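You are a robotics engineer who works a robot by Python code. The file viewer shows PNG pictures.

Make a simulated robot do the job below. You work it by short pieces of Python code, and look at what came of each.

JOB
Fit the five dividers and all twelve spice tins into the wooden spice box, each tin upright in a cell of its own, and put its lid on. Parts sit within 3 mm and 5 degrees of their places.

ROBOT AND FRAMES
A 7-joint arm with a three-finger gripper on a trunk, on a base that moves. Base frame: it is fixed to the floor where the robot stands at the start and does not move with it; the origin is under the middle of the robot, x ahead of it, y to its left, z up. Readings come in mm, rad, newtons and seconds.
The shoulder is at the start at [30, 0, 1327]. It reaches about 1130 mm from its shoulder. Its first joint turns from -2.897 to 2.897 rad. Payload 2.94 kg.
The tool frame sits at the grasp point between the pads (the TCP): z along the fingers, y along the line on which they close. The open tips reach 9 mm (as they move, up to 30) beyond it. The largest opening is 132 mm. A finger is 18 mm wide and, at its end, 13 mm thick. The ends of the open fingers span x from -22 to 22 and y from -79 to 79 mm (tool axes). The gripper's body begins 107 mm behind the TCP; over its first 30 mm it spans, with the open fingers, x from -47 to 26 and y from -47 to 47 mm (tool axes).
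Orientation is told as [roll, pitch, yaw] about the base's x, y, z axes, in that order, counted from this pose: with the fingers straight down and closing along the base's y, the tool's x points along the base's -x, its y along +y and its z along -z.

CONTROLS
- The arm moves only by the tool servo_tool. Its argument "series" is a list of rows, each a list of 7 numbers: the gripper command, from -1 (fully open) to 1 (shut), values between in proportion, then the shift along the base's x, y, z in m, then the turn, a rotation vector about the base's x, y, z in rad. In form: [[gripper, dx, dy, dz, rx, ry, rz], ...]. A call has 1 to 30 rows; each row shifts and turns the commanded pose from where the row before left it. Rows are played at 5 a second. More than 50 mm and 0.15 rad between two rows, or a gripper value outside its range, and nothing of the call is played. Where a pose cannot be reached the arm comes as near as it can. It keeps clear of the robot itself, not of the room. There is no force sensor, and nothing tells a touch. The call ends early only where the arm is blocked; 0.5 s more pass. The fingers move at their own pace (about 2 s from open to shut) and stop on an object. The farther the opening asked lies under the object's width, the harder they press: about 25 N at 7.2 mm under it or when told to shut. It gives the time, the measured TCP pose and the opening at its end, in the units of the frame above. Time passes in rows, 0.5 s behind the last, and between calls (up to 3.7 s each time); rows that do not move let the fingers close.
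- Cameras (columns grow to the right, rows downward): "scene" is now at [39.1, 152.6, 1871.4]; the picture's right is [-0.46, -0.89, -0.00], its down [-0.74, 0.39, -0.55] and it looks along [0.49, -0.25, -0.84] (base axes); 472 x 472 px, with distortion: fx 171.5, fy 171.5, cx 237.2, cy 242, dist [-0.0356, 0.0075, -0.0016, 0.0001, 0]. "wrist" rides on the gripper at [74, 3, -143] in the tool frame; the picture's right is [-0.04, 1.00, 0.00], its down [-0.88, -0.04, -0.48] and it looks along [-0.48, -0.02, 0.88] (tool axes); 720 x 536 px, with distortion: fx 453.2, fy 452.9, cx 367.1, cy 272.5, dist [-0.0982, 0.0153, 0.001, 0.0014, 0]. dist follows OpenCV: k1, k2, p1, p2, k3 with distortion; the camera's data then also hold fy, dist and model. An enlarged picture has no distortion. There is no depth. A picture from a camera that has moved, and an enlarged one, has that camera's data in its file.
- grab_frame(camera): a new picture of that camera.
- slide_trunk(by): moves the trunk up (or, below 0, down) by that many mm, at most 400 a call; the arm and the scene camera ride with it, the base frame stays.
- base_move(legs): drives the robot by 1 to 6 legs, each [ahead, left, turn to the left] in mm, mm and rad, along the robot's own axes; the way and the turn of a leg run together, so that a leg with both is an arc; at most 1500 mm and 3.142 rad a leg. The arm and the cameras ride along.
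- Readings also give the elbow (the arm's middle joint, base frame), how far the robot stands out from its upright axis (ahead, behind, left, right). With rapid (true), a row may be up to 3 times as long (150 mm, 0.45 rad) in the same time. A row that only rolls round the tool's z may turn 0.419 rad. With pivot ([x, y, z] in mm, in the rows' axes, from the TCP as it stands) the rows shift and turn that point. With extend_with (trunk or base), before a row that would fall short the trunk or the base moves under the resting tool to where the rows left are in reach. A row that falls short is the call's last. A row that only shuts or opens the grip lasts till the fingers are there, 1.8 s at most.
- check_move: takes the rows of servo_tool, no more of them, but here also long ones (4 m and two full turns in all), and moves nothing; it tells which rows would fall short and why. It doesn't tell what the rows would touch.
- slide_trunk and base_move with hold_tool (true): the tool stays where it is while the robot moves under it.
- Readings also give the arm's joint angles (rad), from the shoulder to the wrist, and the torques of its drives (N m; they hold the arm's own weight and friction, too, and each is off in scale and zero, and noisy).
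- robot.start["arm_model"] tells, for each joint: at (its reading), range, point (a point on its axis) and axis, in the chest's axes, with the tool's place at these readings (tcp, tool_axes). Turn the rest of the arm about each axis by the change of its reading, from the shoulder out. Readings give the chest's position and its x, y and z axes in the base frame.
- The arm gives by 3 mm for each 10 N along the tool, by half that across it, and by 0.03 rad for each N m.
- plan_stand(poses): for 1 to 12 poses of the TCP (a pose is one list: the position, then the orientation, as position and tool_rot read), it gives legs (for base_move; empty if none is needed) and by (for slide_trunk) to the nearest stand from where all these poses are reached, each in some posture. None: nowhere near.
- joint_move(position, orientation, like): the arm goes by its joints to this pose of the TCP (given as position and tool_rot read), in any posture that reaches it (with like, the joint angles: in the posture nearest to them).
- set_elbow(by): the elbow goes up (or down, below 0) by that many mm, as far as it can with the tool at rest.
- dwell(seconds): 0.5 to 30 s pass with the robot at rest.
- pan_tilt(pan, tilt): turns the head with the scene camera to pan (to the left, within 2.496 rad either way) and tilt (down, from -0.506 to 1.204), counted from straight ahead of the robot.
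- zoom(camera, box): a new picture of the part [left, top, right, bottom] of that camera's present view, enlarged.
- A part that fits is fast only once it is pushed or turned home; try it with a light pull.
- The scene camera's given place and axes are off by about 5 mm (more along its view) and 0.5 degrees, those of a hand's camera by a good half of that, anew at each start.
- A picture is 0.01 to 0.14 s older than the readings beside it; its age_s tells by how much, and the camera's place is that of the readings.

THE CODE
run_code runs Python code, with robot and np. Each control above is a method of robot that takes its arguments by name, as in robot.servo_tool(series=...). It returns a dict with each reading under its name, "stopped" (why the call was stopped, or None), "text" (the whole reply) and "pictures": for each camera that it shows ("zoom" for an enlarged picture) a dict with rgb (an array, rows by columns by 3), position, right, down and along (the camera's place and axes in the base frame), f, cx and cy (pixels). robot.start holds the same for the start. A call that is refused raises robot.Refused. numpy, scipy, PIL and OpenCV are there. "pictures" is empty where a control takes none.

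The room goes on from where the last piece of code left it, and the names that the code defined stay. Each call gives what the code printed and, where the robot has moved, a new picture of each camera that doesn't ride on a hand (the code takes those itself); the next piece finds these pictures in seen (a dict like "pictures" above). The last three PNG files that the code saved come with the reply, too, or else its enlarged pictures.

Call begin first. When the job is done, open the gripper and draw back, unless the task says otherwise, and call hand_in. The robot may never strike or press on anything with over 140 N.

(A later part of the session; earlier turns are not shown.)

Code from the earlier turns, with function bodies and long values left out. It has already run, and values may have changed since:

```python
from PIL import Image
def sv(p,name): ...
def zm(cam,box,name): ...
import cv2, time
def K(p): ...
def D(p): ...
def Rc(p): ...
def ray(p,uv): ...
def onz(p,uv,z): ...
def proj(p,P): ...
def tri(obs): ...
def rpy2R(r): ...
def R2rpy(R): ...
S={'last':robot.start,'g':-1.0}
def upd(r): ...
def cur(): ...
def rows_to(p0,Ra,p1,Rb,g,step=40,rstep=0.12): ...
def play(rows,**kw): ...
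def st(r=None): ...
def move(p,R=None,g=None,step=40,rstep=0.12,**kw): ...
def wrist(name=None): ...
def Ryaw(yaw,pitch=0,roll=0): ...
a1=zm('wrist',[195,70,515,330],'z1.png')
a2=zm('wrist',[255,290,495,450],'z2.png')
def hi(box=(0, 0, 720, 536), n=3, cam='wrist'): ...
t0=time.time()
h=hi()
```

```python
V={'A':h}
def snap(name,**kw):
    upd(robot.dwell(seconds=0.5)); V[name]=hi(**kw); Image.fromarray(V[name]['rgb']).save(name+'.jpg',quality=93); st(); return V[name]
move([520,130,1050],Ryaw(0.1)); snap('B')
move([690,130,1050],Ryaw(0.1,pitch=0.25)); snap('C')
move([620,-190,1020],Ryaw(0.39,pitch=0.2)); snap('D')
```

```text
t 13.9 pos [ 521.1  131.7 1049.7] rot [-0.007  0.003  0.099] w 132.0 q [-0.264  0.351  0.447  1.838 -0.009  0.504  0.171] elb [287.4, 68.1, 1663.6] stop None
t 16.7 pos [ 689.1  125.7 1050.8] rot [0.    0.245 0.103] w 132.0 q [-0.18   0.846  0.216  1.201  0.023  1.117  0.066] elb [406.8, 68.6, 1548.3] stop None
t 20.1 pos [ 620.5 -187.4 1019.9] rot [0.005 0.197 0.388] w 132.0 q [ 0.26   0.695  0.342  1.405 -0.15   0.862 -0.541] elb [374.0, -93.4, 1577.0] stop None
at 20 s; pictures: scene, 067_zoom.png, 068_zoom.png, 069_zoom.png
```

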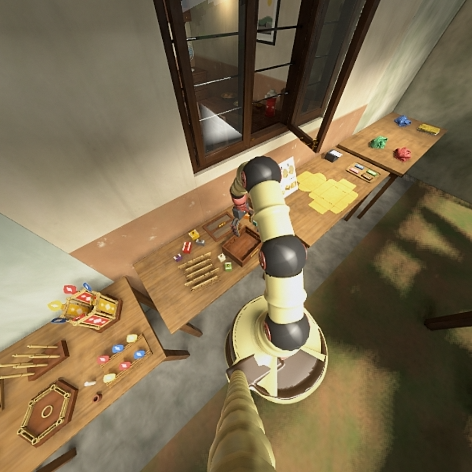

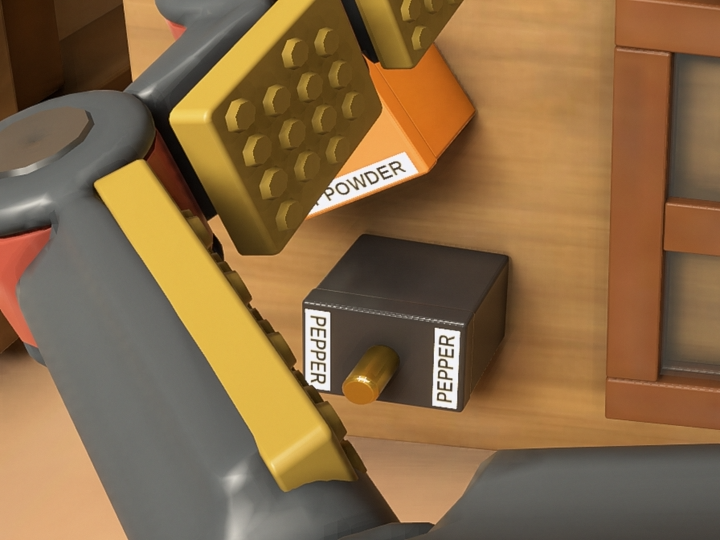

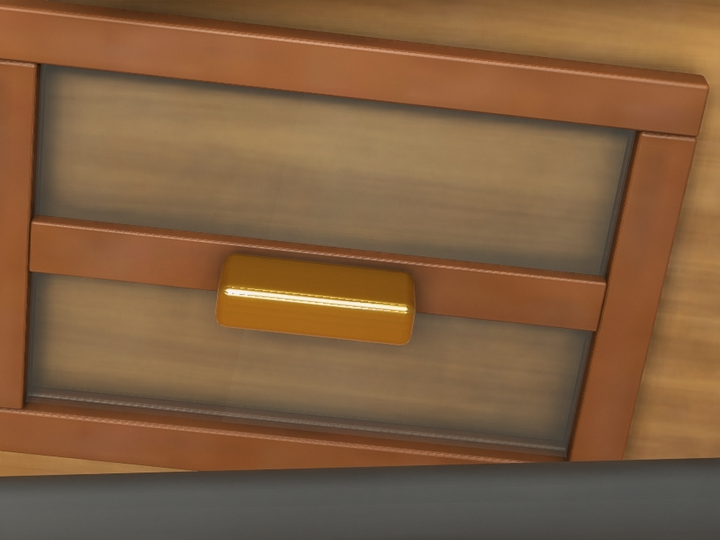

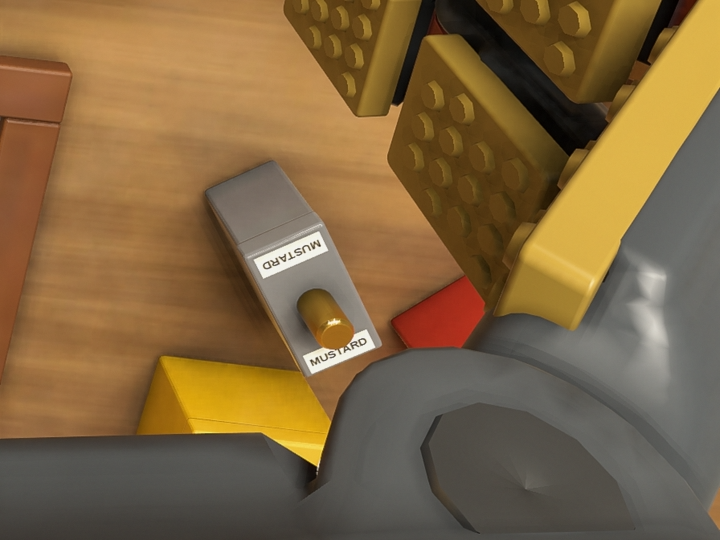

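View /workdir/runs/start0/B.jpg

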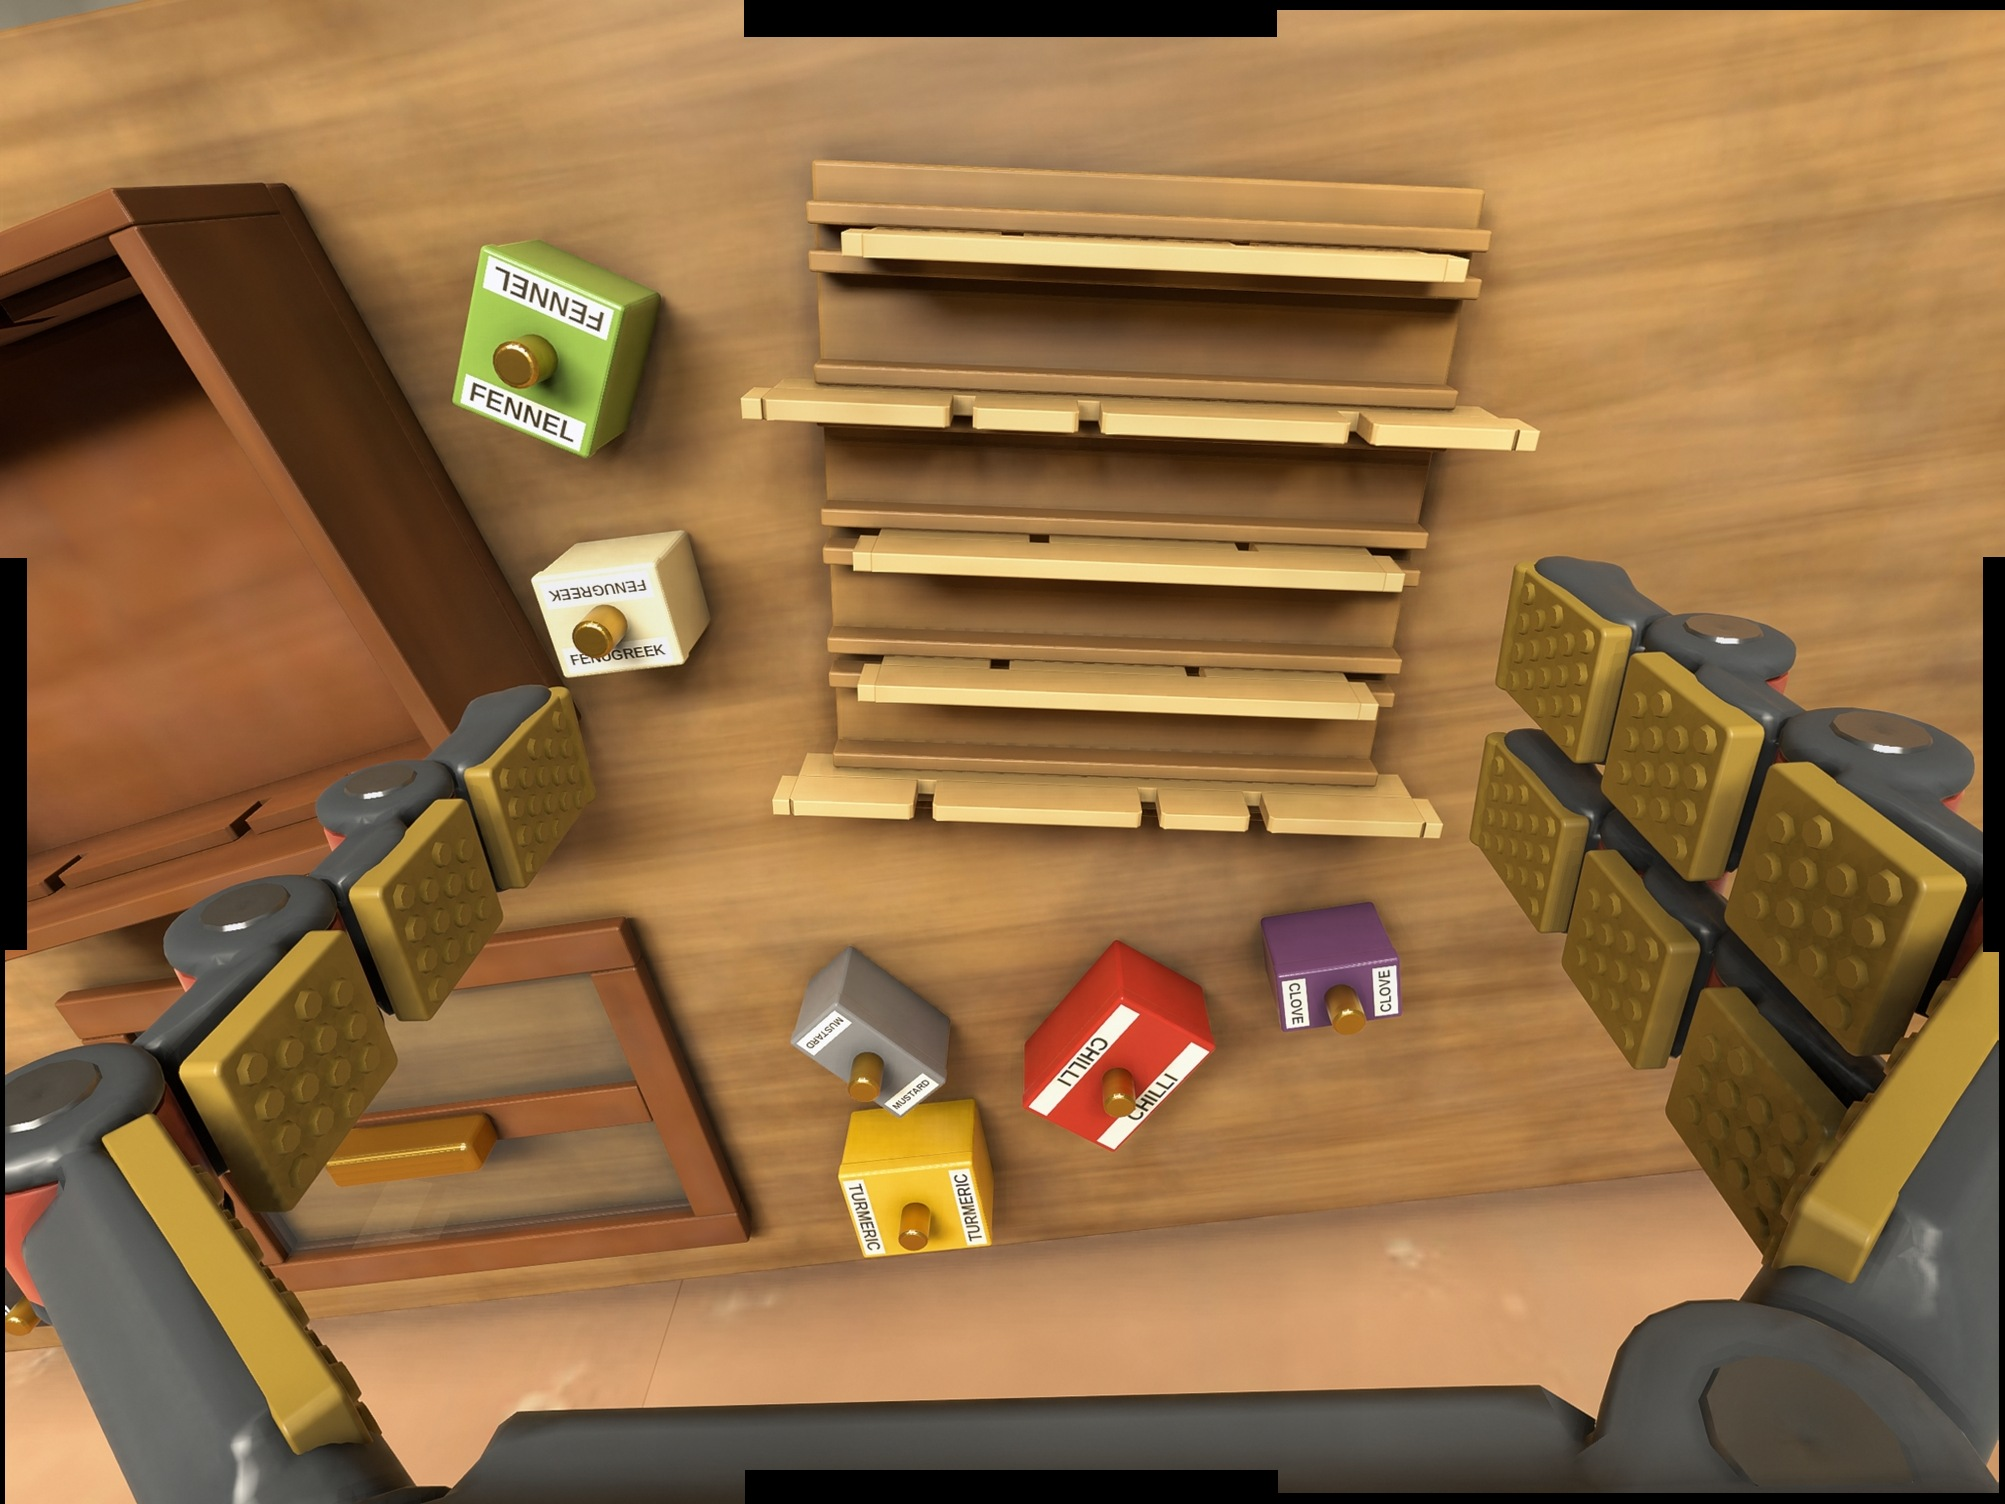

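View /workdir/runs/start0/C.jpg

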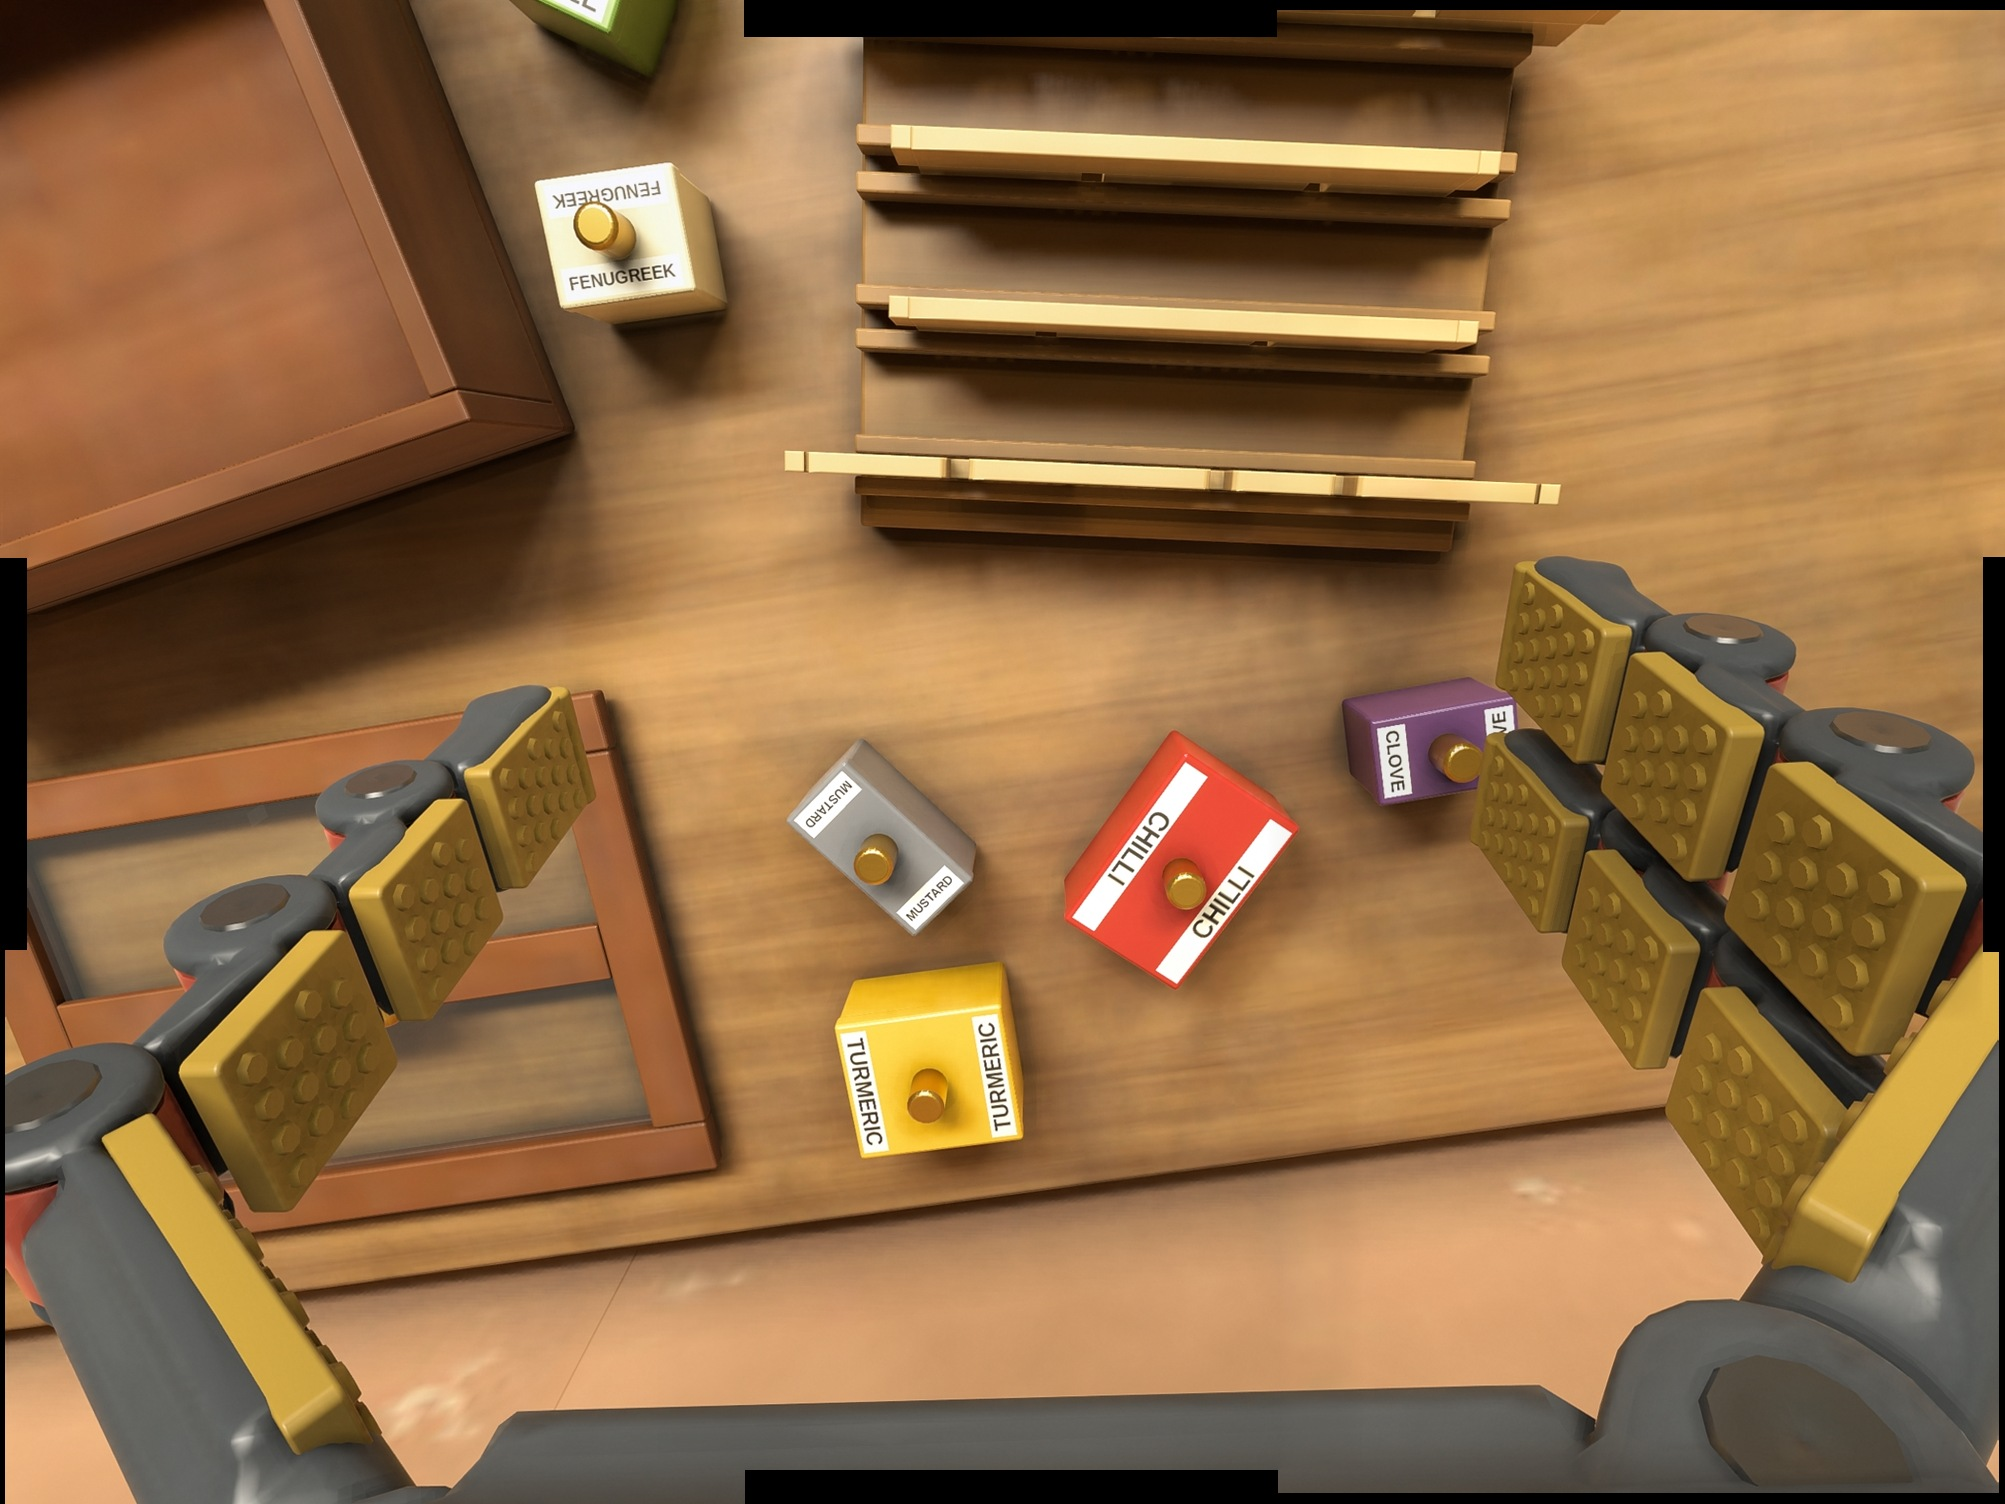

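View /workdir/runs/start0/D.jpg

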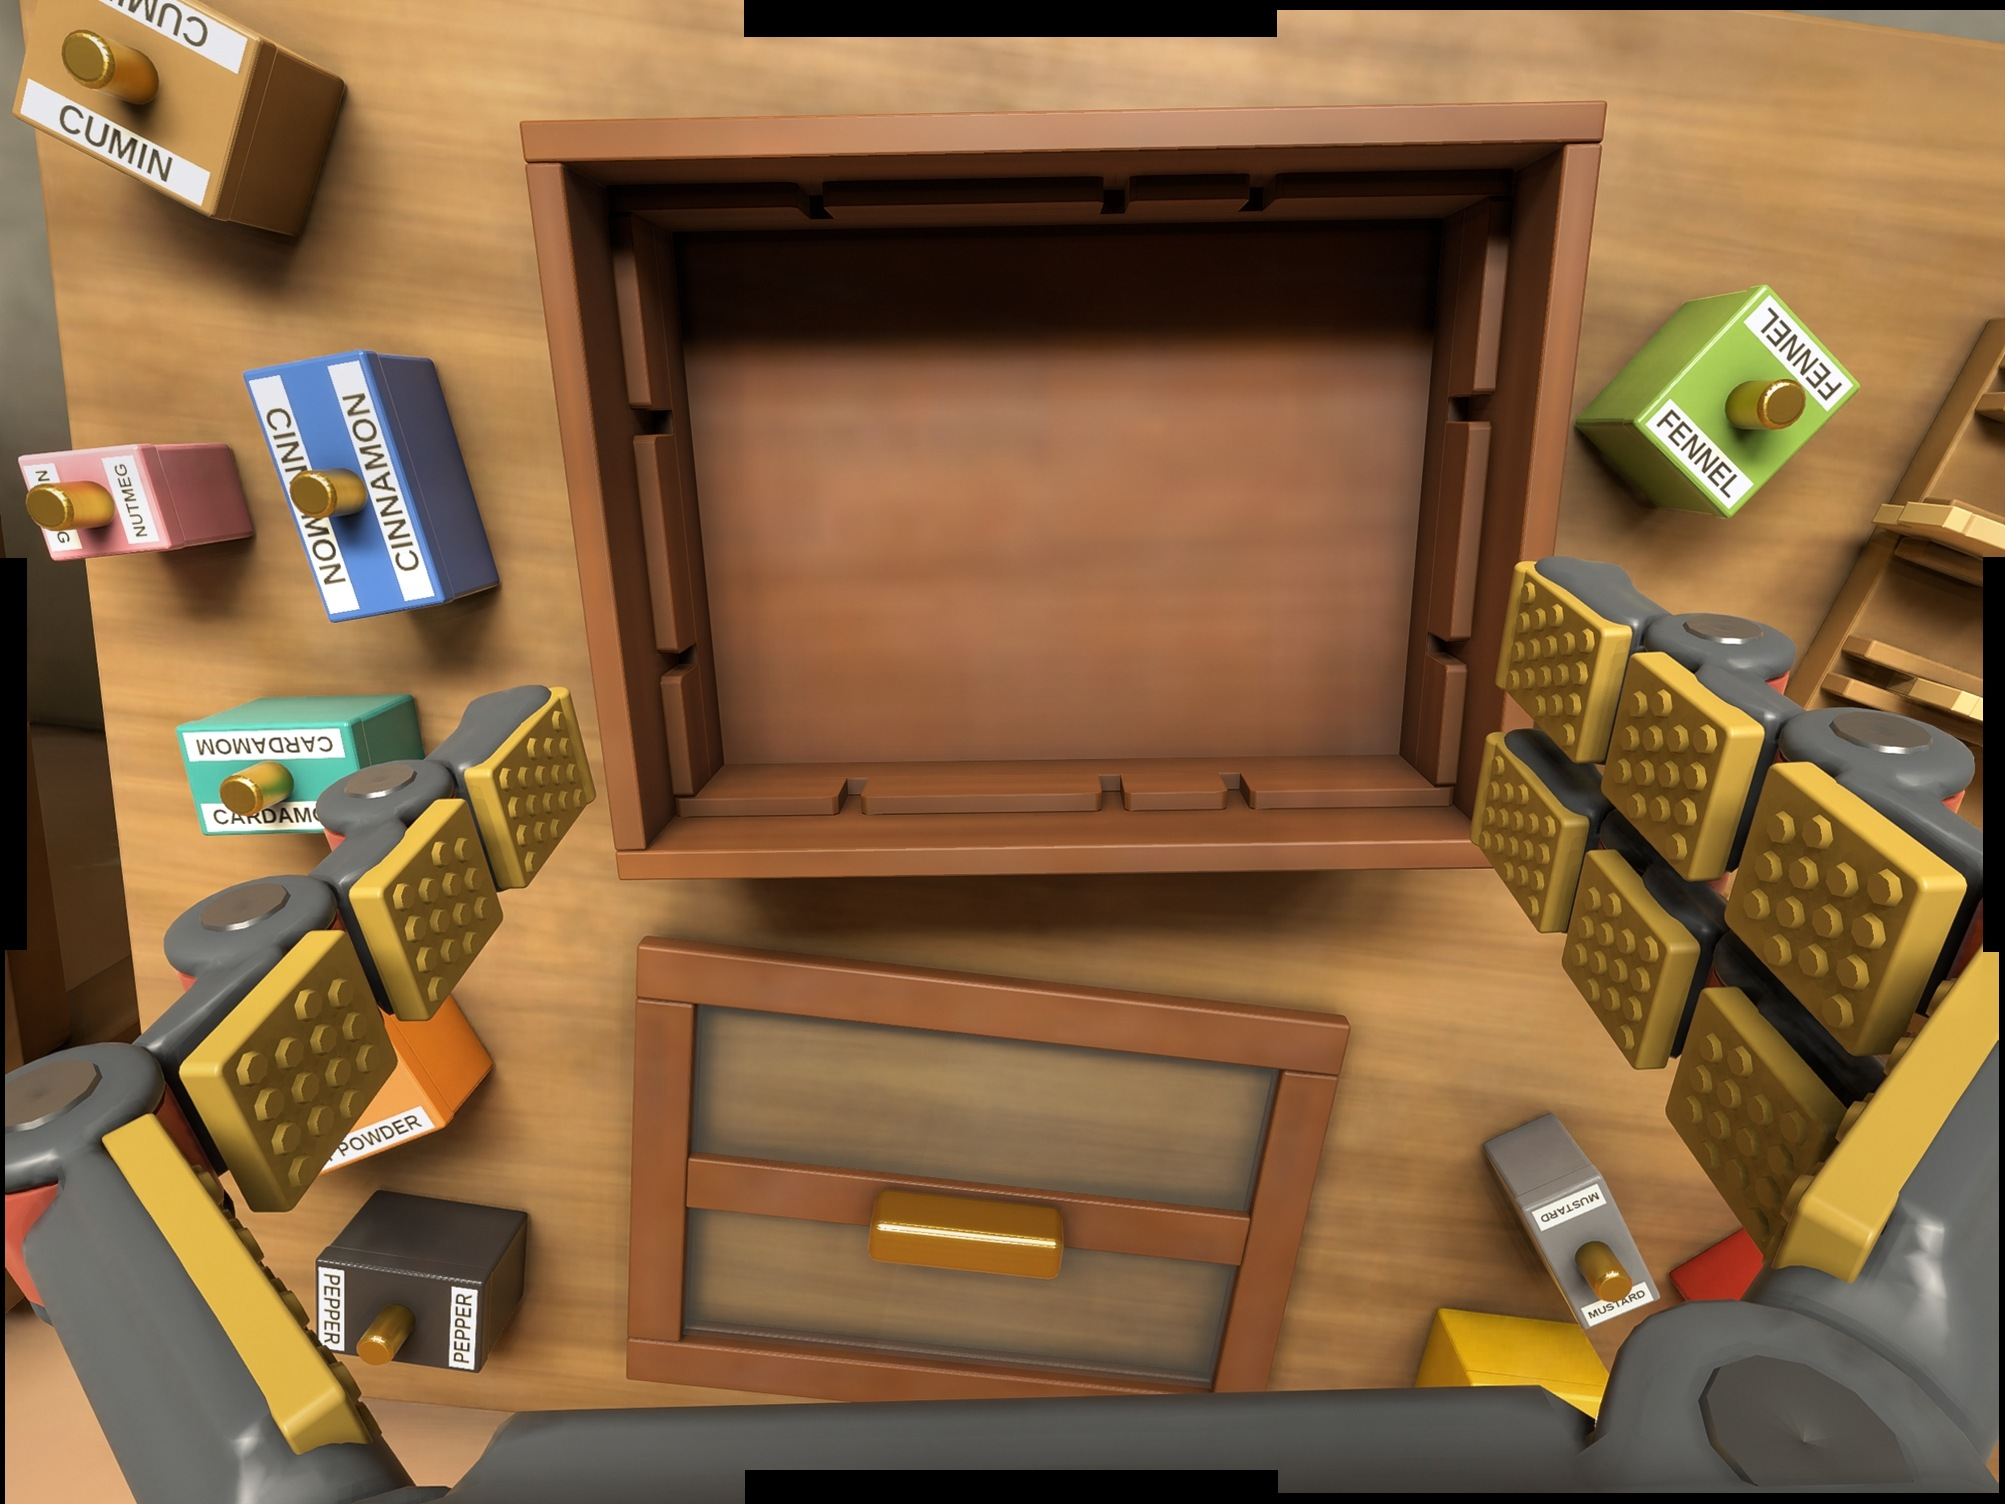

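```python
sc=seen['scene']
n=np.array([0.975,0.22,0]); d=ray(sc,(287,126))[0]; o=sc['position']; t=(945-n@o)/(n@d); Ph=o+t*d; print('hinge',Ph,'tip',onz(sc,(316,151),Ph[2]))
def small(p,name='s.png',w=1000):
    im=Image.fromarray(p['rgb']); im.resize((w,int(w*im.height/im.width)),Image.LANCZOS).save(name)
move([620,-200,1060],Ryaw(0.39))
move([620,-230,1060],Ryaw(0.39+1.5)); snap('F'); small(V['F'],'s1.png')
move([600,-130,1060],Ryaw(0.39))
move([600,-130,1060],Ryaw(0.39-1.57)); snap('G'); small(V['G'],'s2.png')
```

```text
hinge [1161.983 -854.243 1265.962] tip [ 787.437 -810.887 1265.962]
t 24.7 pos [ 620.8 -231.1 1061.1] rot [ 0.002 -0.004  1.887] w 132.0 q [ 0.374  0.572  0.372  1.482  0.003  0.716 -2.264] elb [332.9, -120.5, 1620.0] stop None
t 31.6 pos [ 599.3 -129.9 1060.4] rot [-0.004 -0.004 -1.18 ] w 132.0 q [ 0.225  0.443  0.445  1.606 -0.005  0.644  0.962] elb [320.4, -65.8, 1636.4] stop None
at 32 s; pictures: scene, s1.png, s2.png
```

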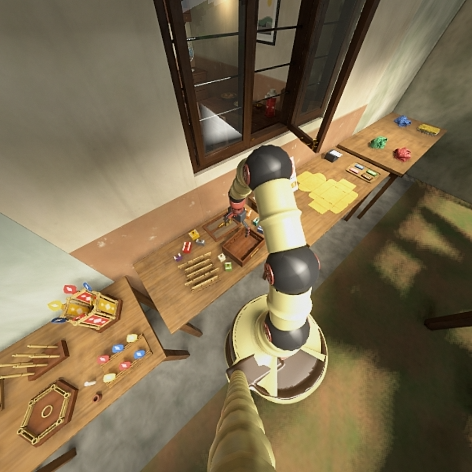

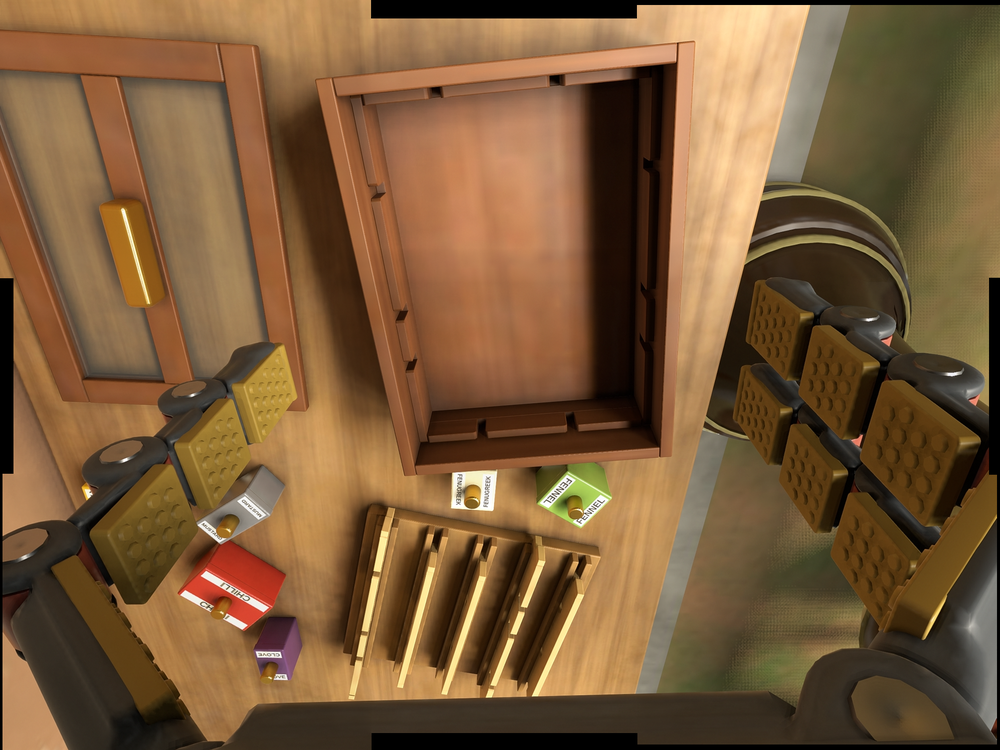

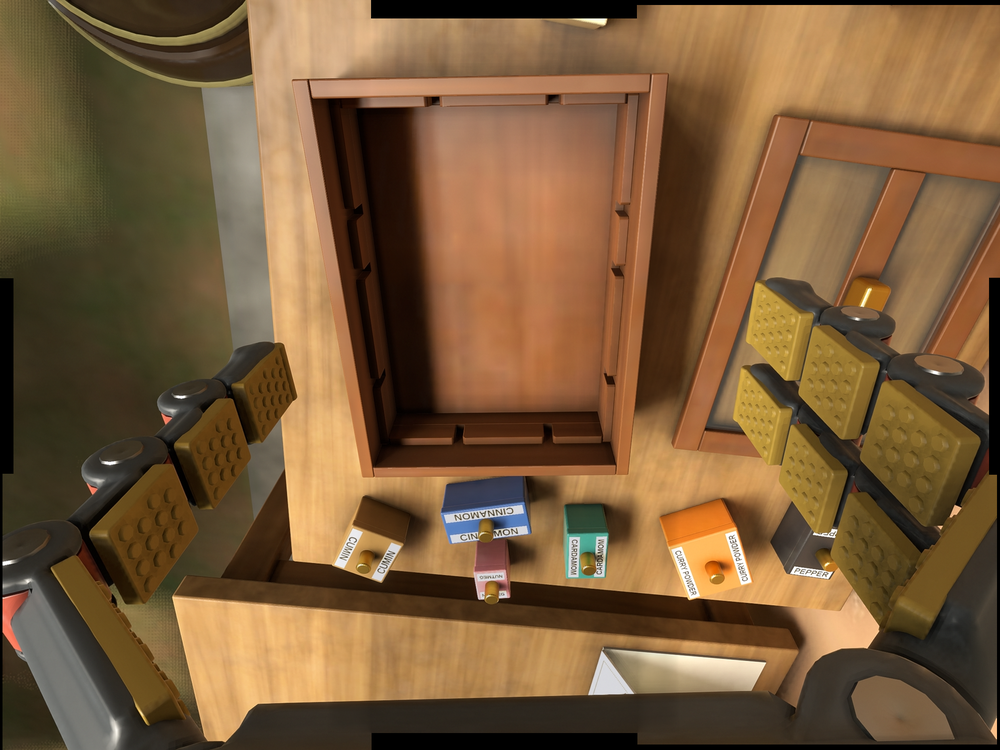

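```python
move([640,-300,1060],Ryaw(0.22))
move([790,-360,1050],Ryaw(0.22,pitch=0.25)); snap('H'); small(V['H'],'s1.png')
move([520,100,1060],Ryaw(0.0))
p0,Ra=cur()
print(robot.check_move(series=rows_to(p0,Ra,[440,160,900],Ryaw(0,pitch=-0.45),-1))['text'])
```

```text
t 37.1 pos [ 776.3 -353.8 1048. ] rot [0.    0.228 0.22 ] w 132.0 q [ 0.403  1.539 -0.127  0.284 -0.129  1.627 -0.618] elb [446.7, -177.9, 1326.6] stop None
every row is in reach
at 42 s; pictures: scene, s1.png
```

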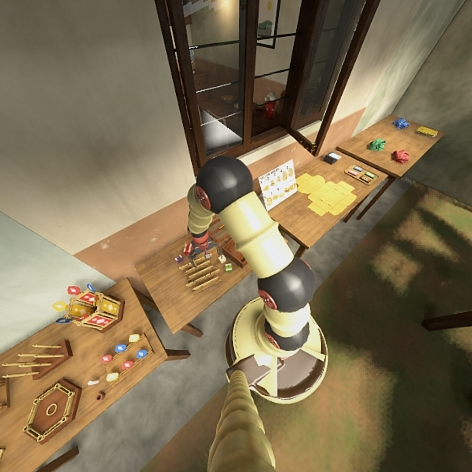

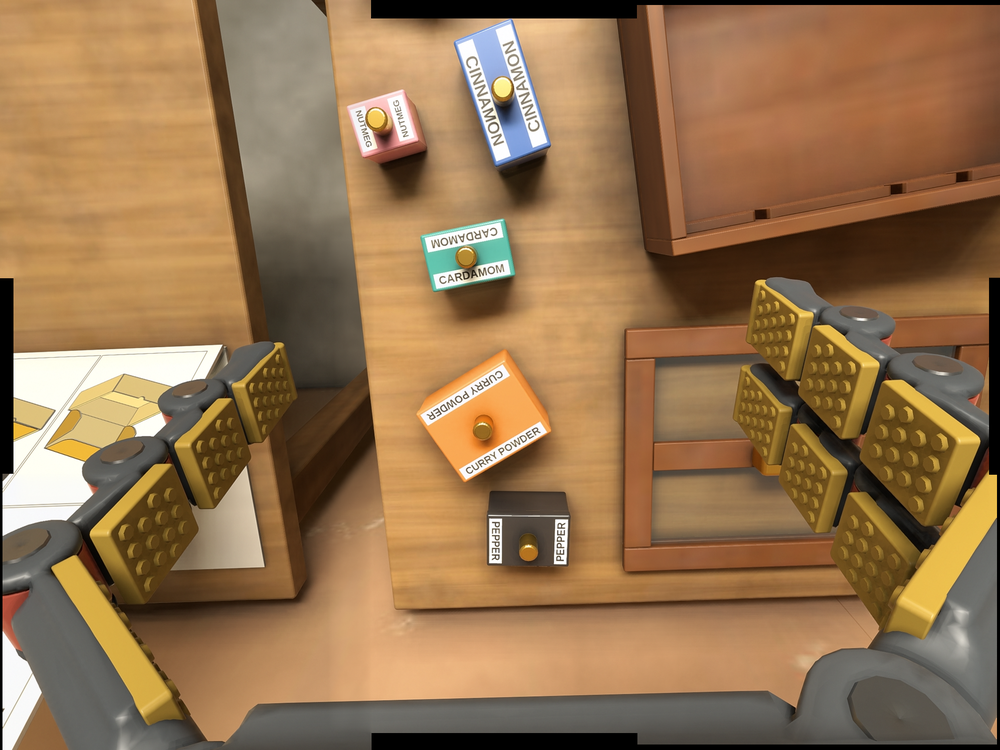

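```python
print(S['last']['text'])
move([440,160,900],Ryaw(0,pitch=-0.45)); snap('E'); small(V['E'],'s1.png',400)
print(S['last']['text'])
```

```text
t: 41.6
position: [514.5, 105.1, 1061.6]
tool_rot: [-0.003, -0.009, -0.001]
width: 132.0
joint angles: [-0.211, 0.323, 0.503, 1.848, -0.005, 0.456, 0.218]
joint torques: [-0.03, -32.77, -16.08, -7.63, -0.22, 0.29, -0.19]
elbow: [287.2, 55.1, 1684.4]
joints allow a turn about the tool's z of: [2.793, -3.142]
trunk travel left (down, up): [-390.0, 150.0]
robot x, y, heading: [-2.1, -1.3, -0.003]
stands out: [571.0, 270.0, 276.0, 270.0]
chest position: [5.4, 1.9, 1348.6]
chest axes: [[1.0, 0.0001, -0.0044], [-0.0001, 1.0, -0.0018], [0.0044, 0.0018, 1.0]]
head pan, tilt: [-0.476, 0.99]
t 45.1 pos [440.7 159.5 902.4] rot [ 0.005 -0.447 -0.006] w 132.0 q [-0.494 -0.159  1.559  1.499 -2.239  0.26   2.714] elb [199.1, 93.4, 1535.7] stop None
t: 45.1
position: [440.7, 159.5, 902.4]
tool_rot: [0.005, -0.447, -0.006]
width: 132.0
joint angles: [-0.494, -0.159, 1.559, 1.499, -2.239, 0.26, 2.714]
joint torques: [0.16, -22.78, -15.57, -5.27, -0.25, 1.11, -0.22]
elbow: [199.1, 93.4, 1535.7]
trunk travel left (down, up): [-383.0, 157.0]
robot x, y, heading: [-2.1, -1.3, -0.003]
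stands out: [464.0, 270.0, 277.0, 270.0]
chest position: [2.8, 2.5, 1317.8]
chest axes: [[1.0, 0.0, -0.0029], [0.0, 1.0, -0.0021], [0.0029, 0.0021, 1.0]]
head pan, tilt: [-0.476, 0.99]
at 45 s; pictures: scene, s1.png
```

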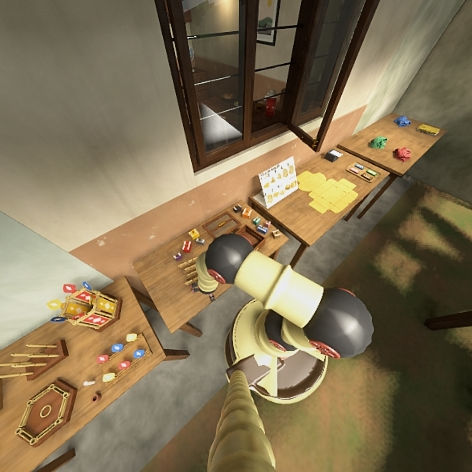

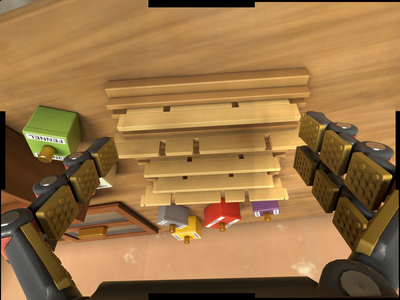

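View /workdir/runs/start0/E.jpg

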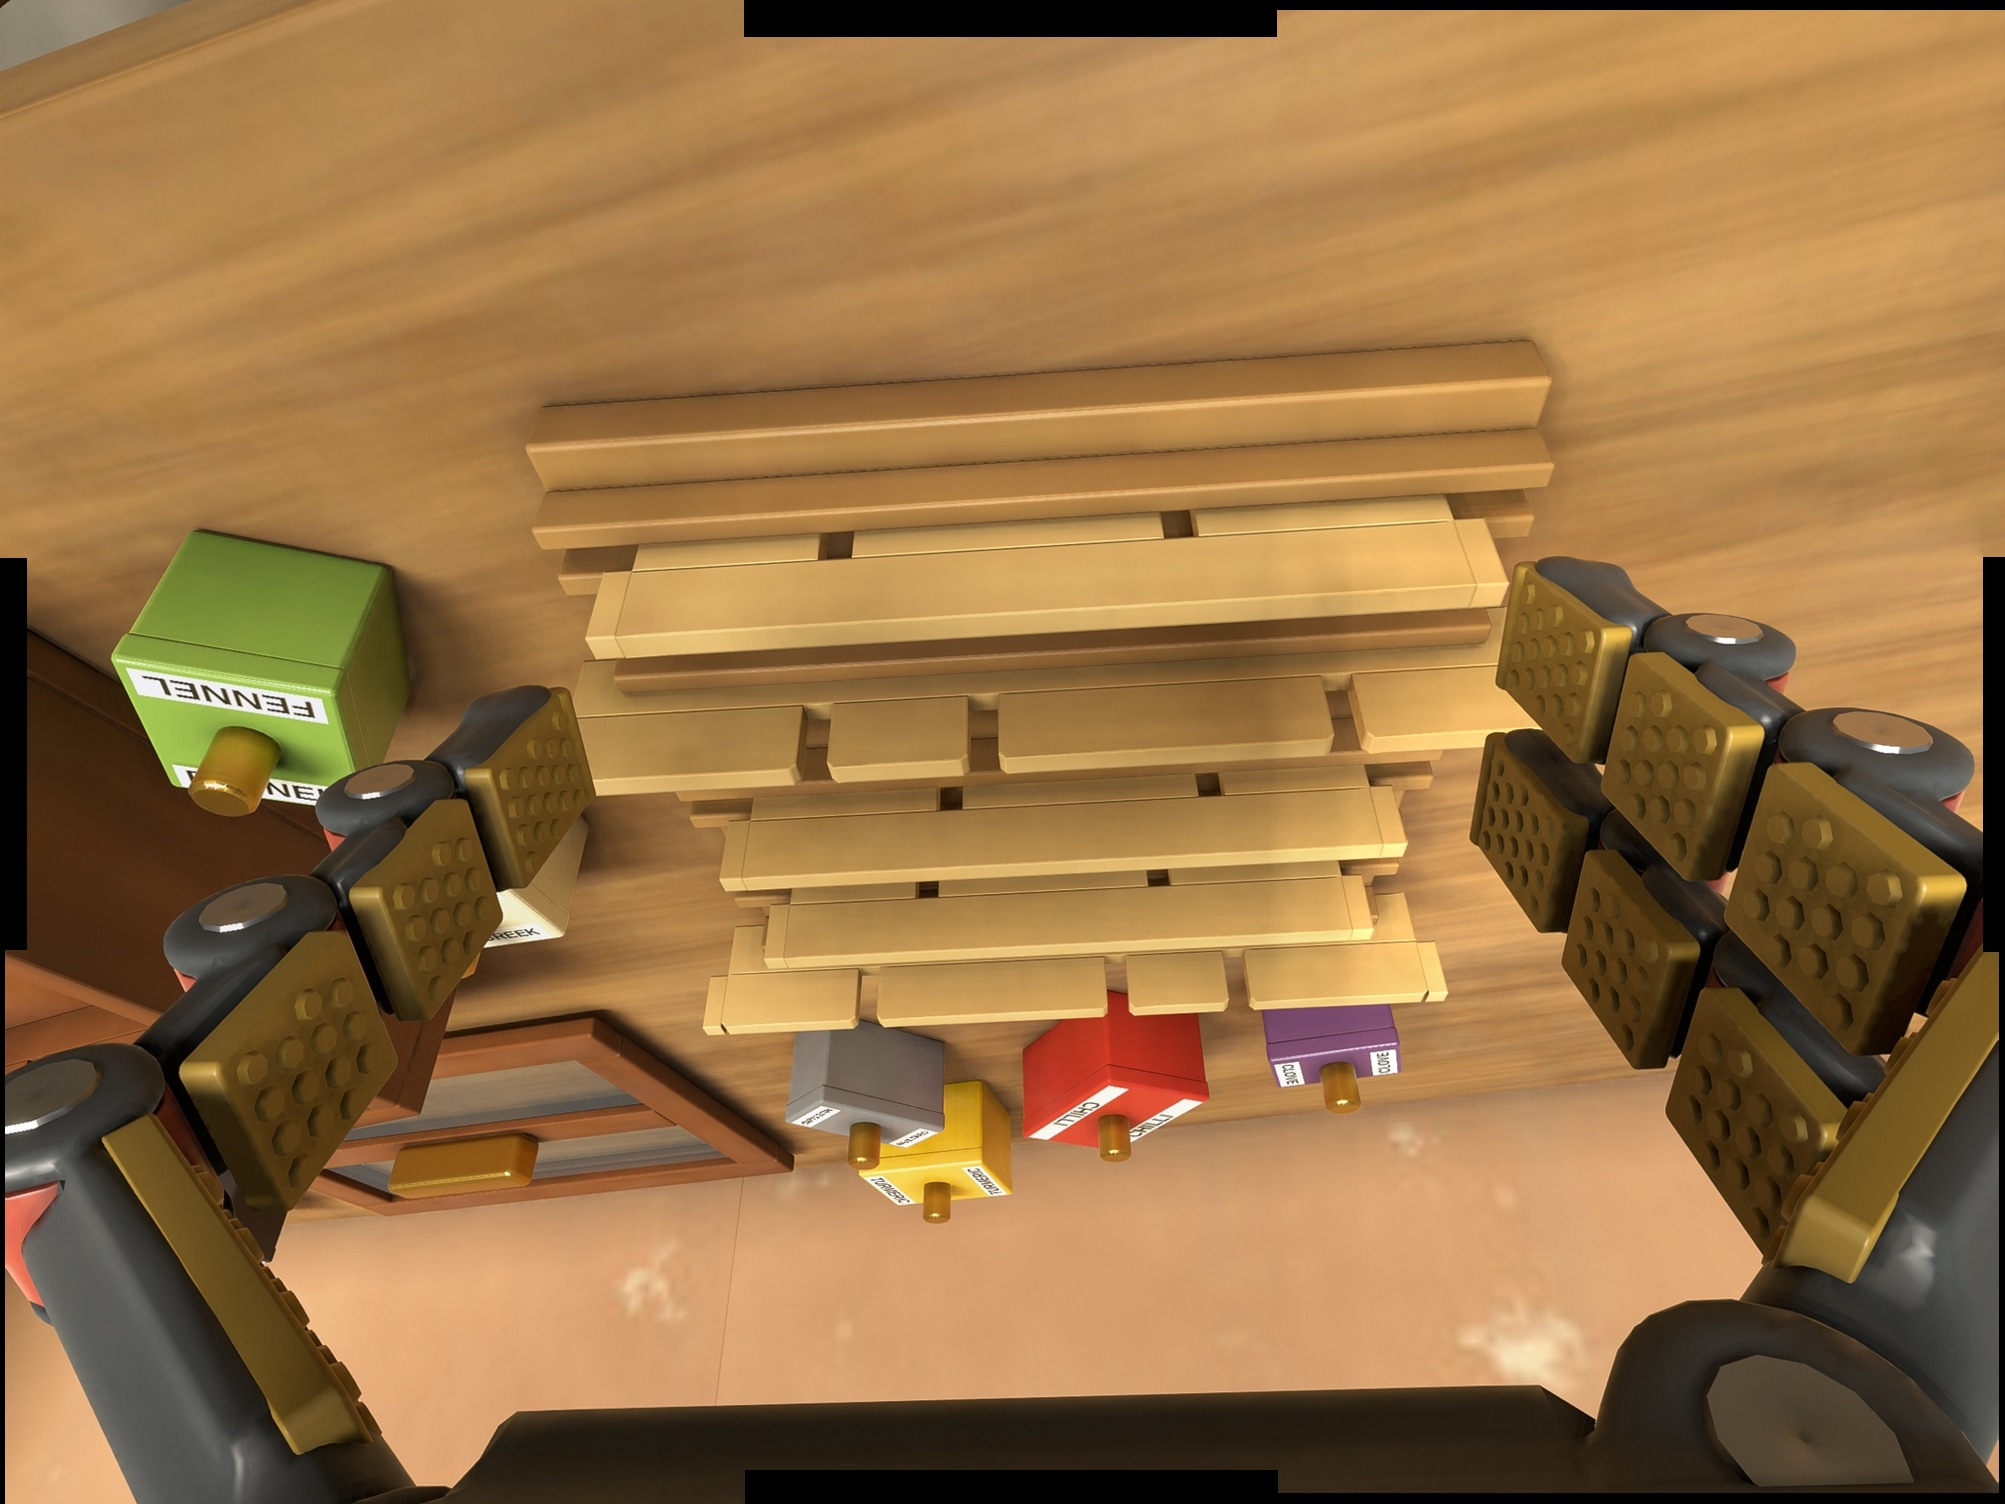

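```python
move([520,100,1060],Ryaw(0.0)); st()
```

```text
t 47.3 pos [487.1 126.5 988. ] rot [-0.001 -0.201  0.001] w 132.0 q [-0.304  0.6    0.079  2.274 -1.719  0.061  2.014] elb [313.7, 86.8, 1653.6] stop None
at 47 s; pictures: scene
```

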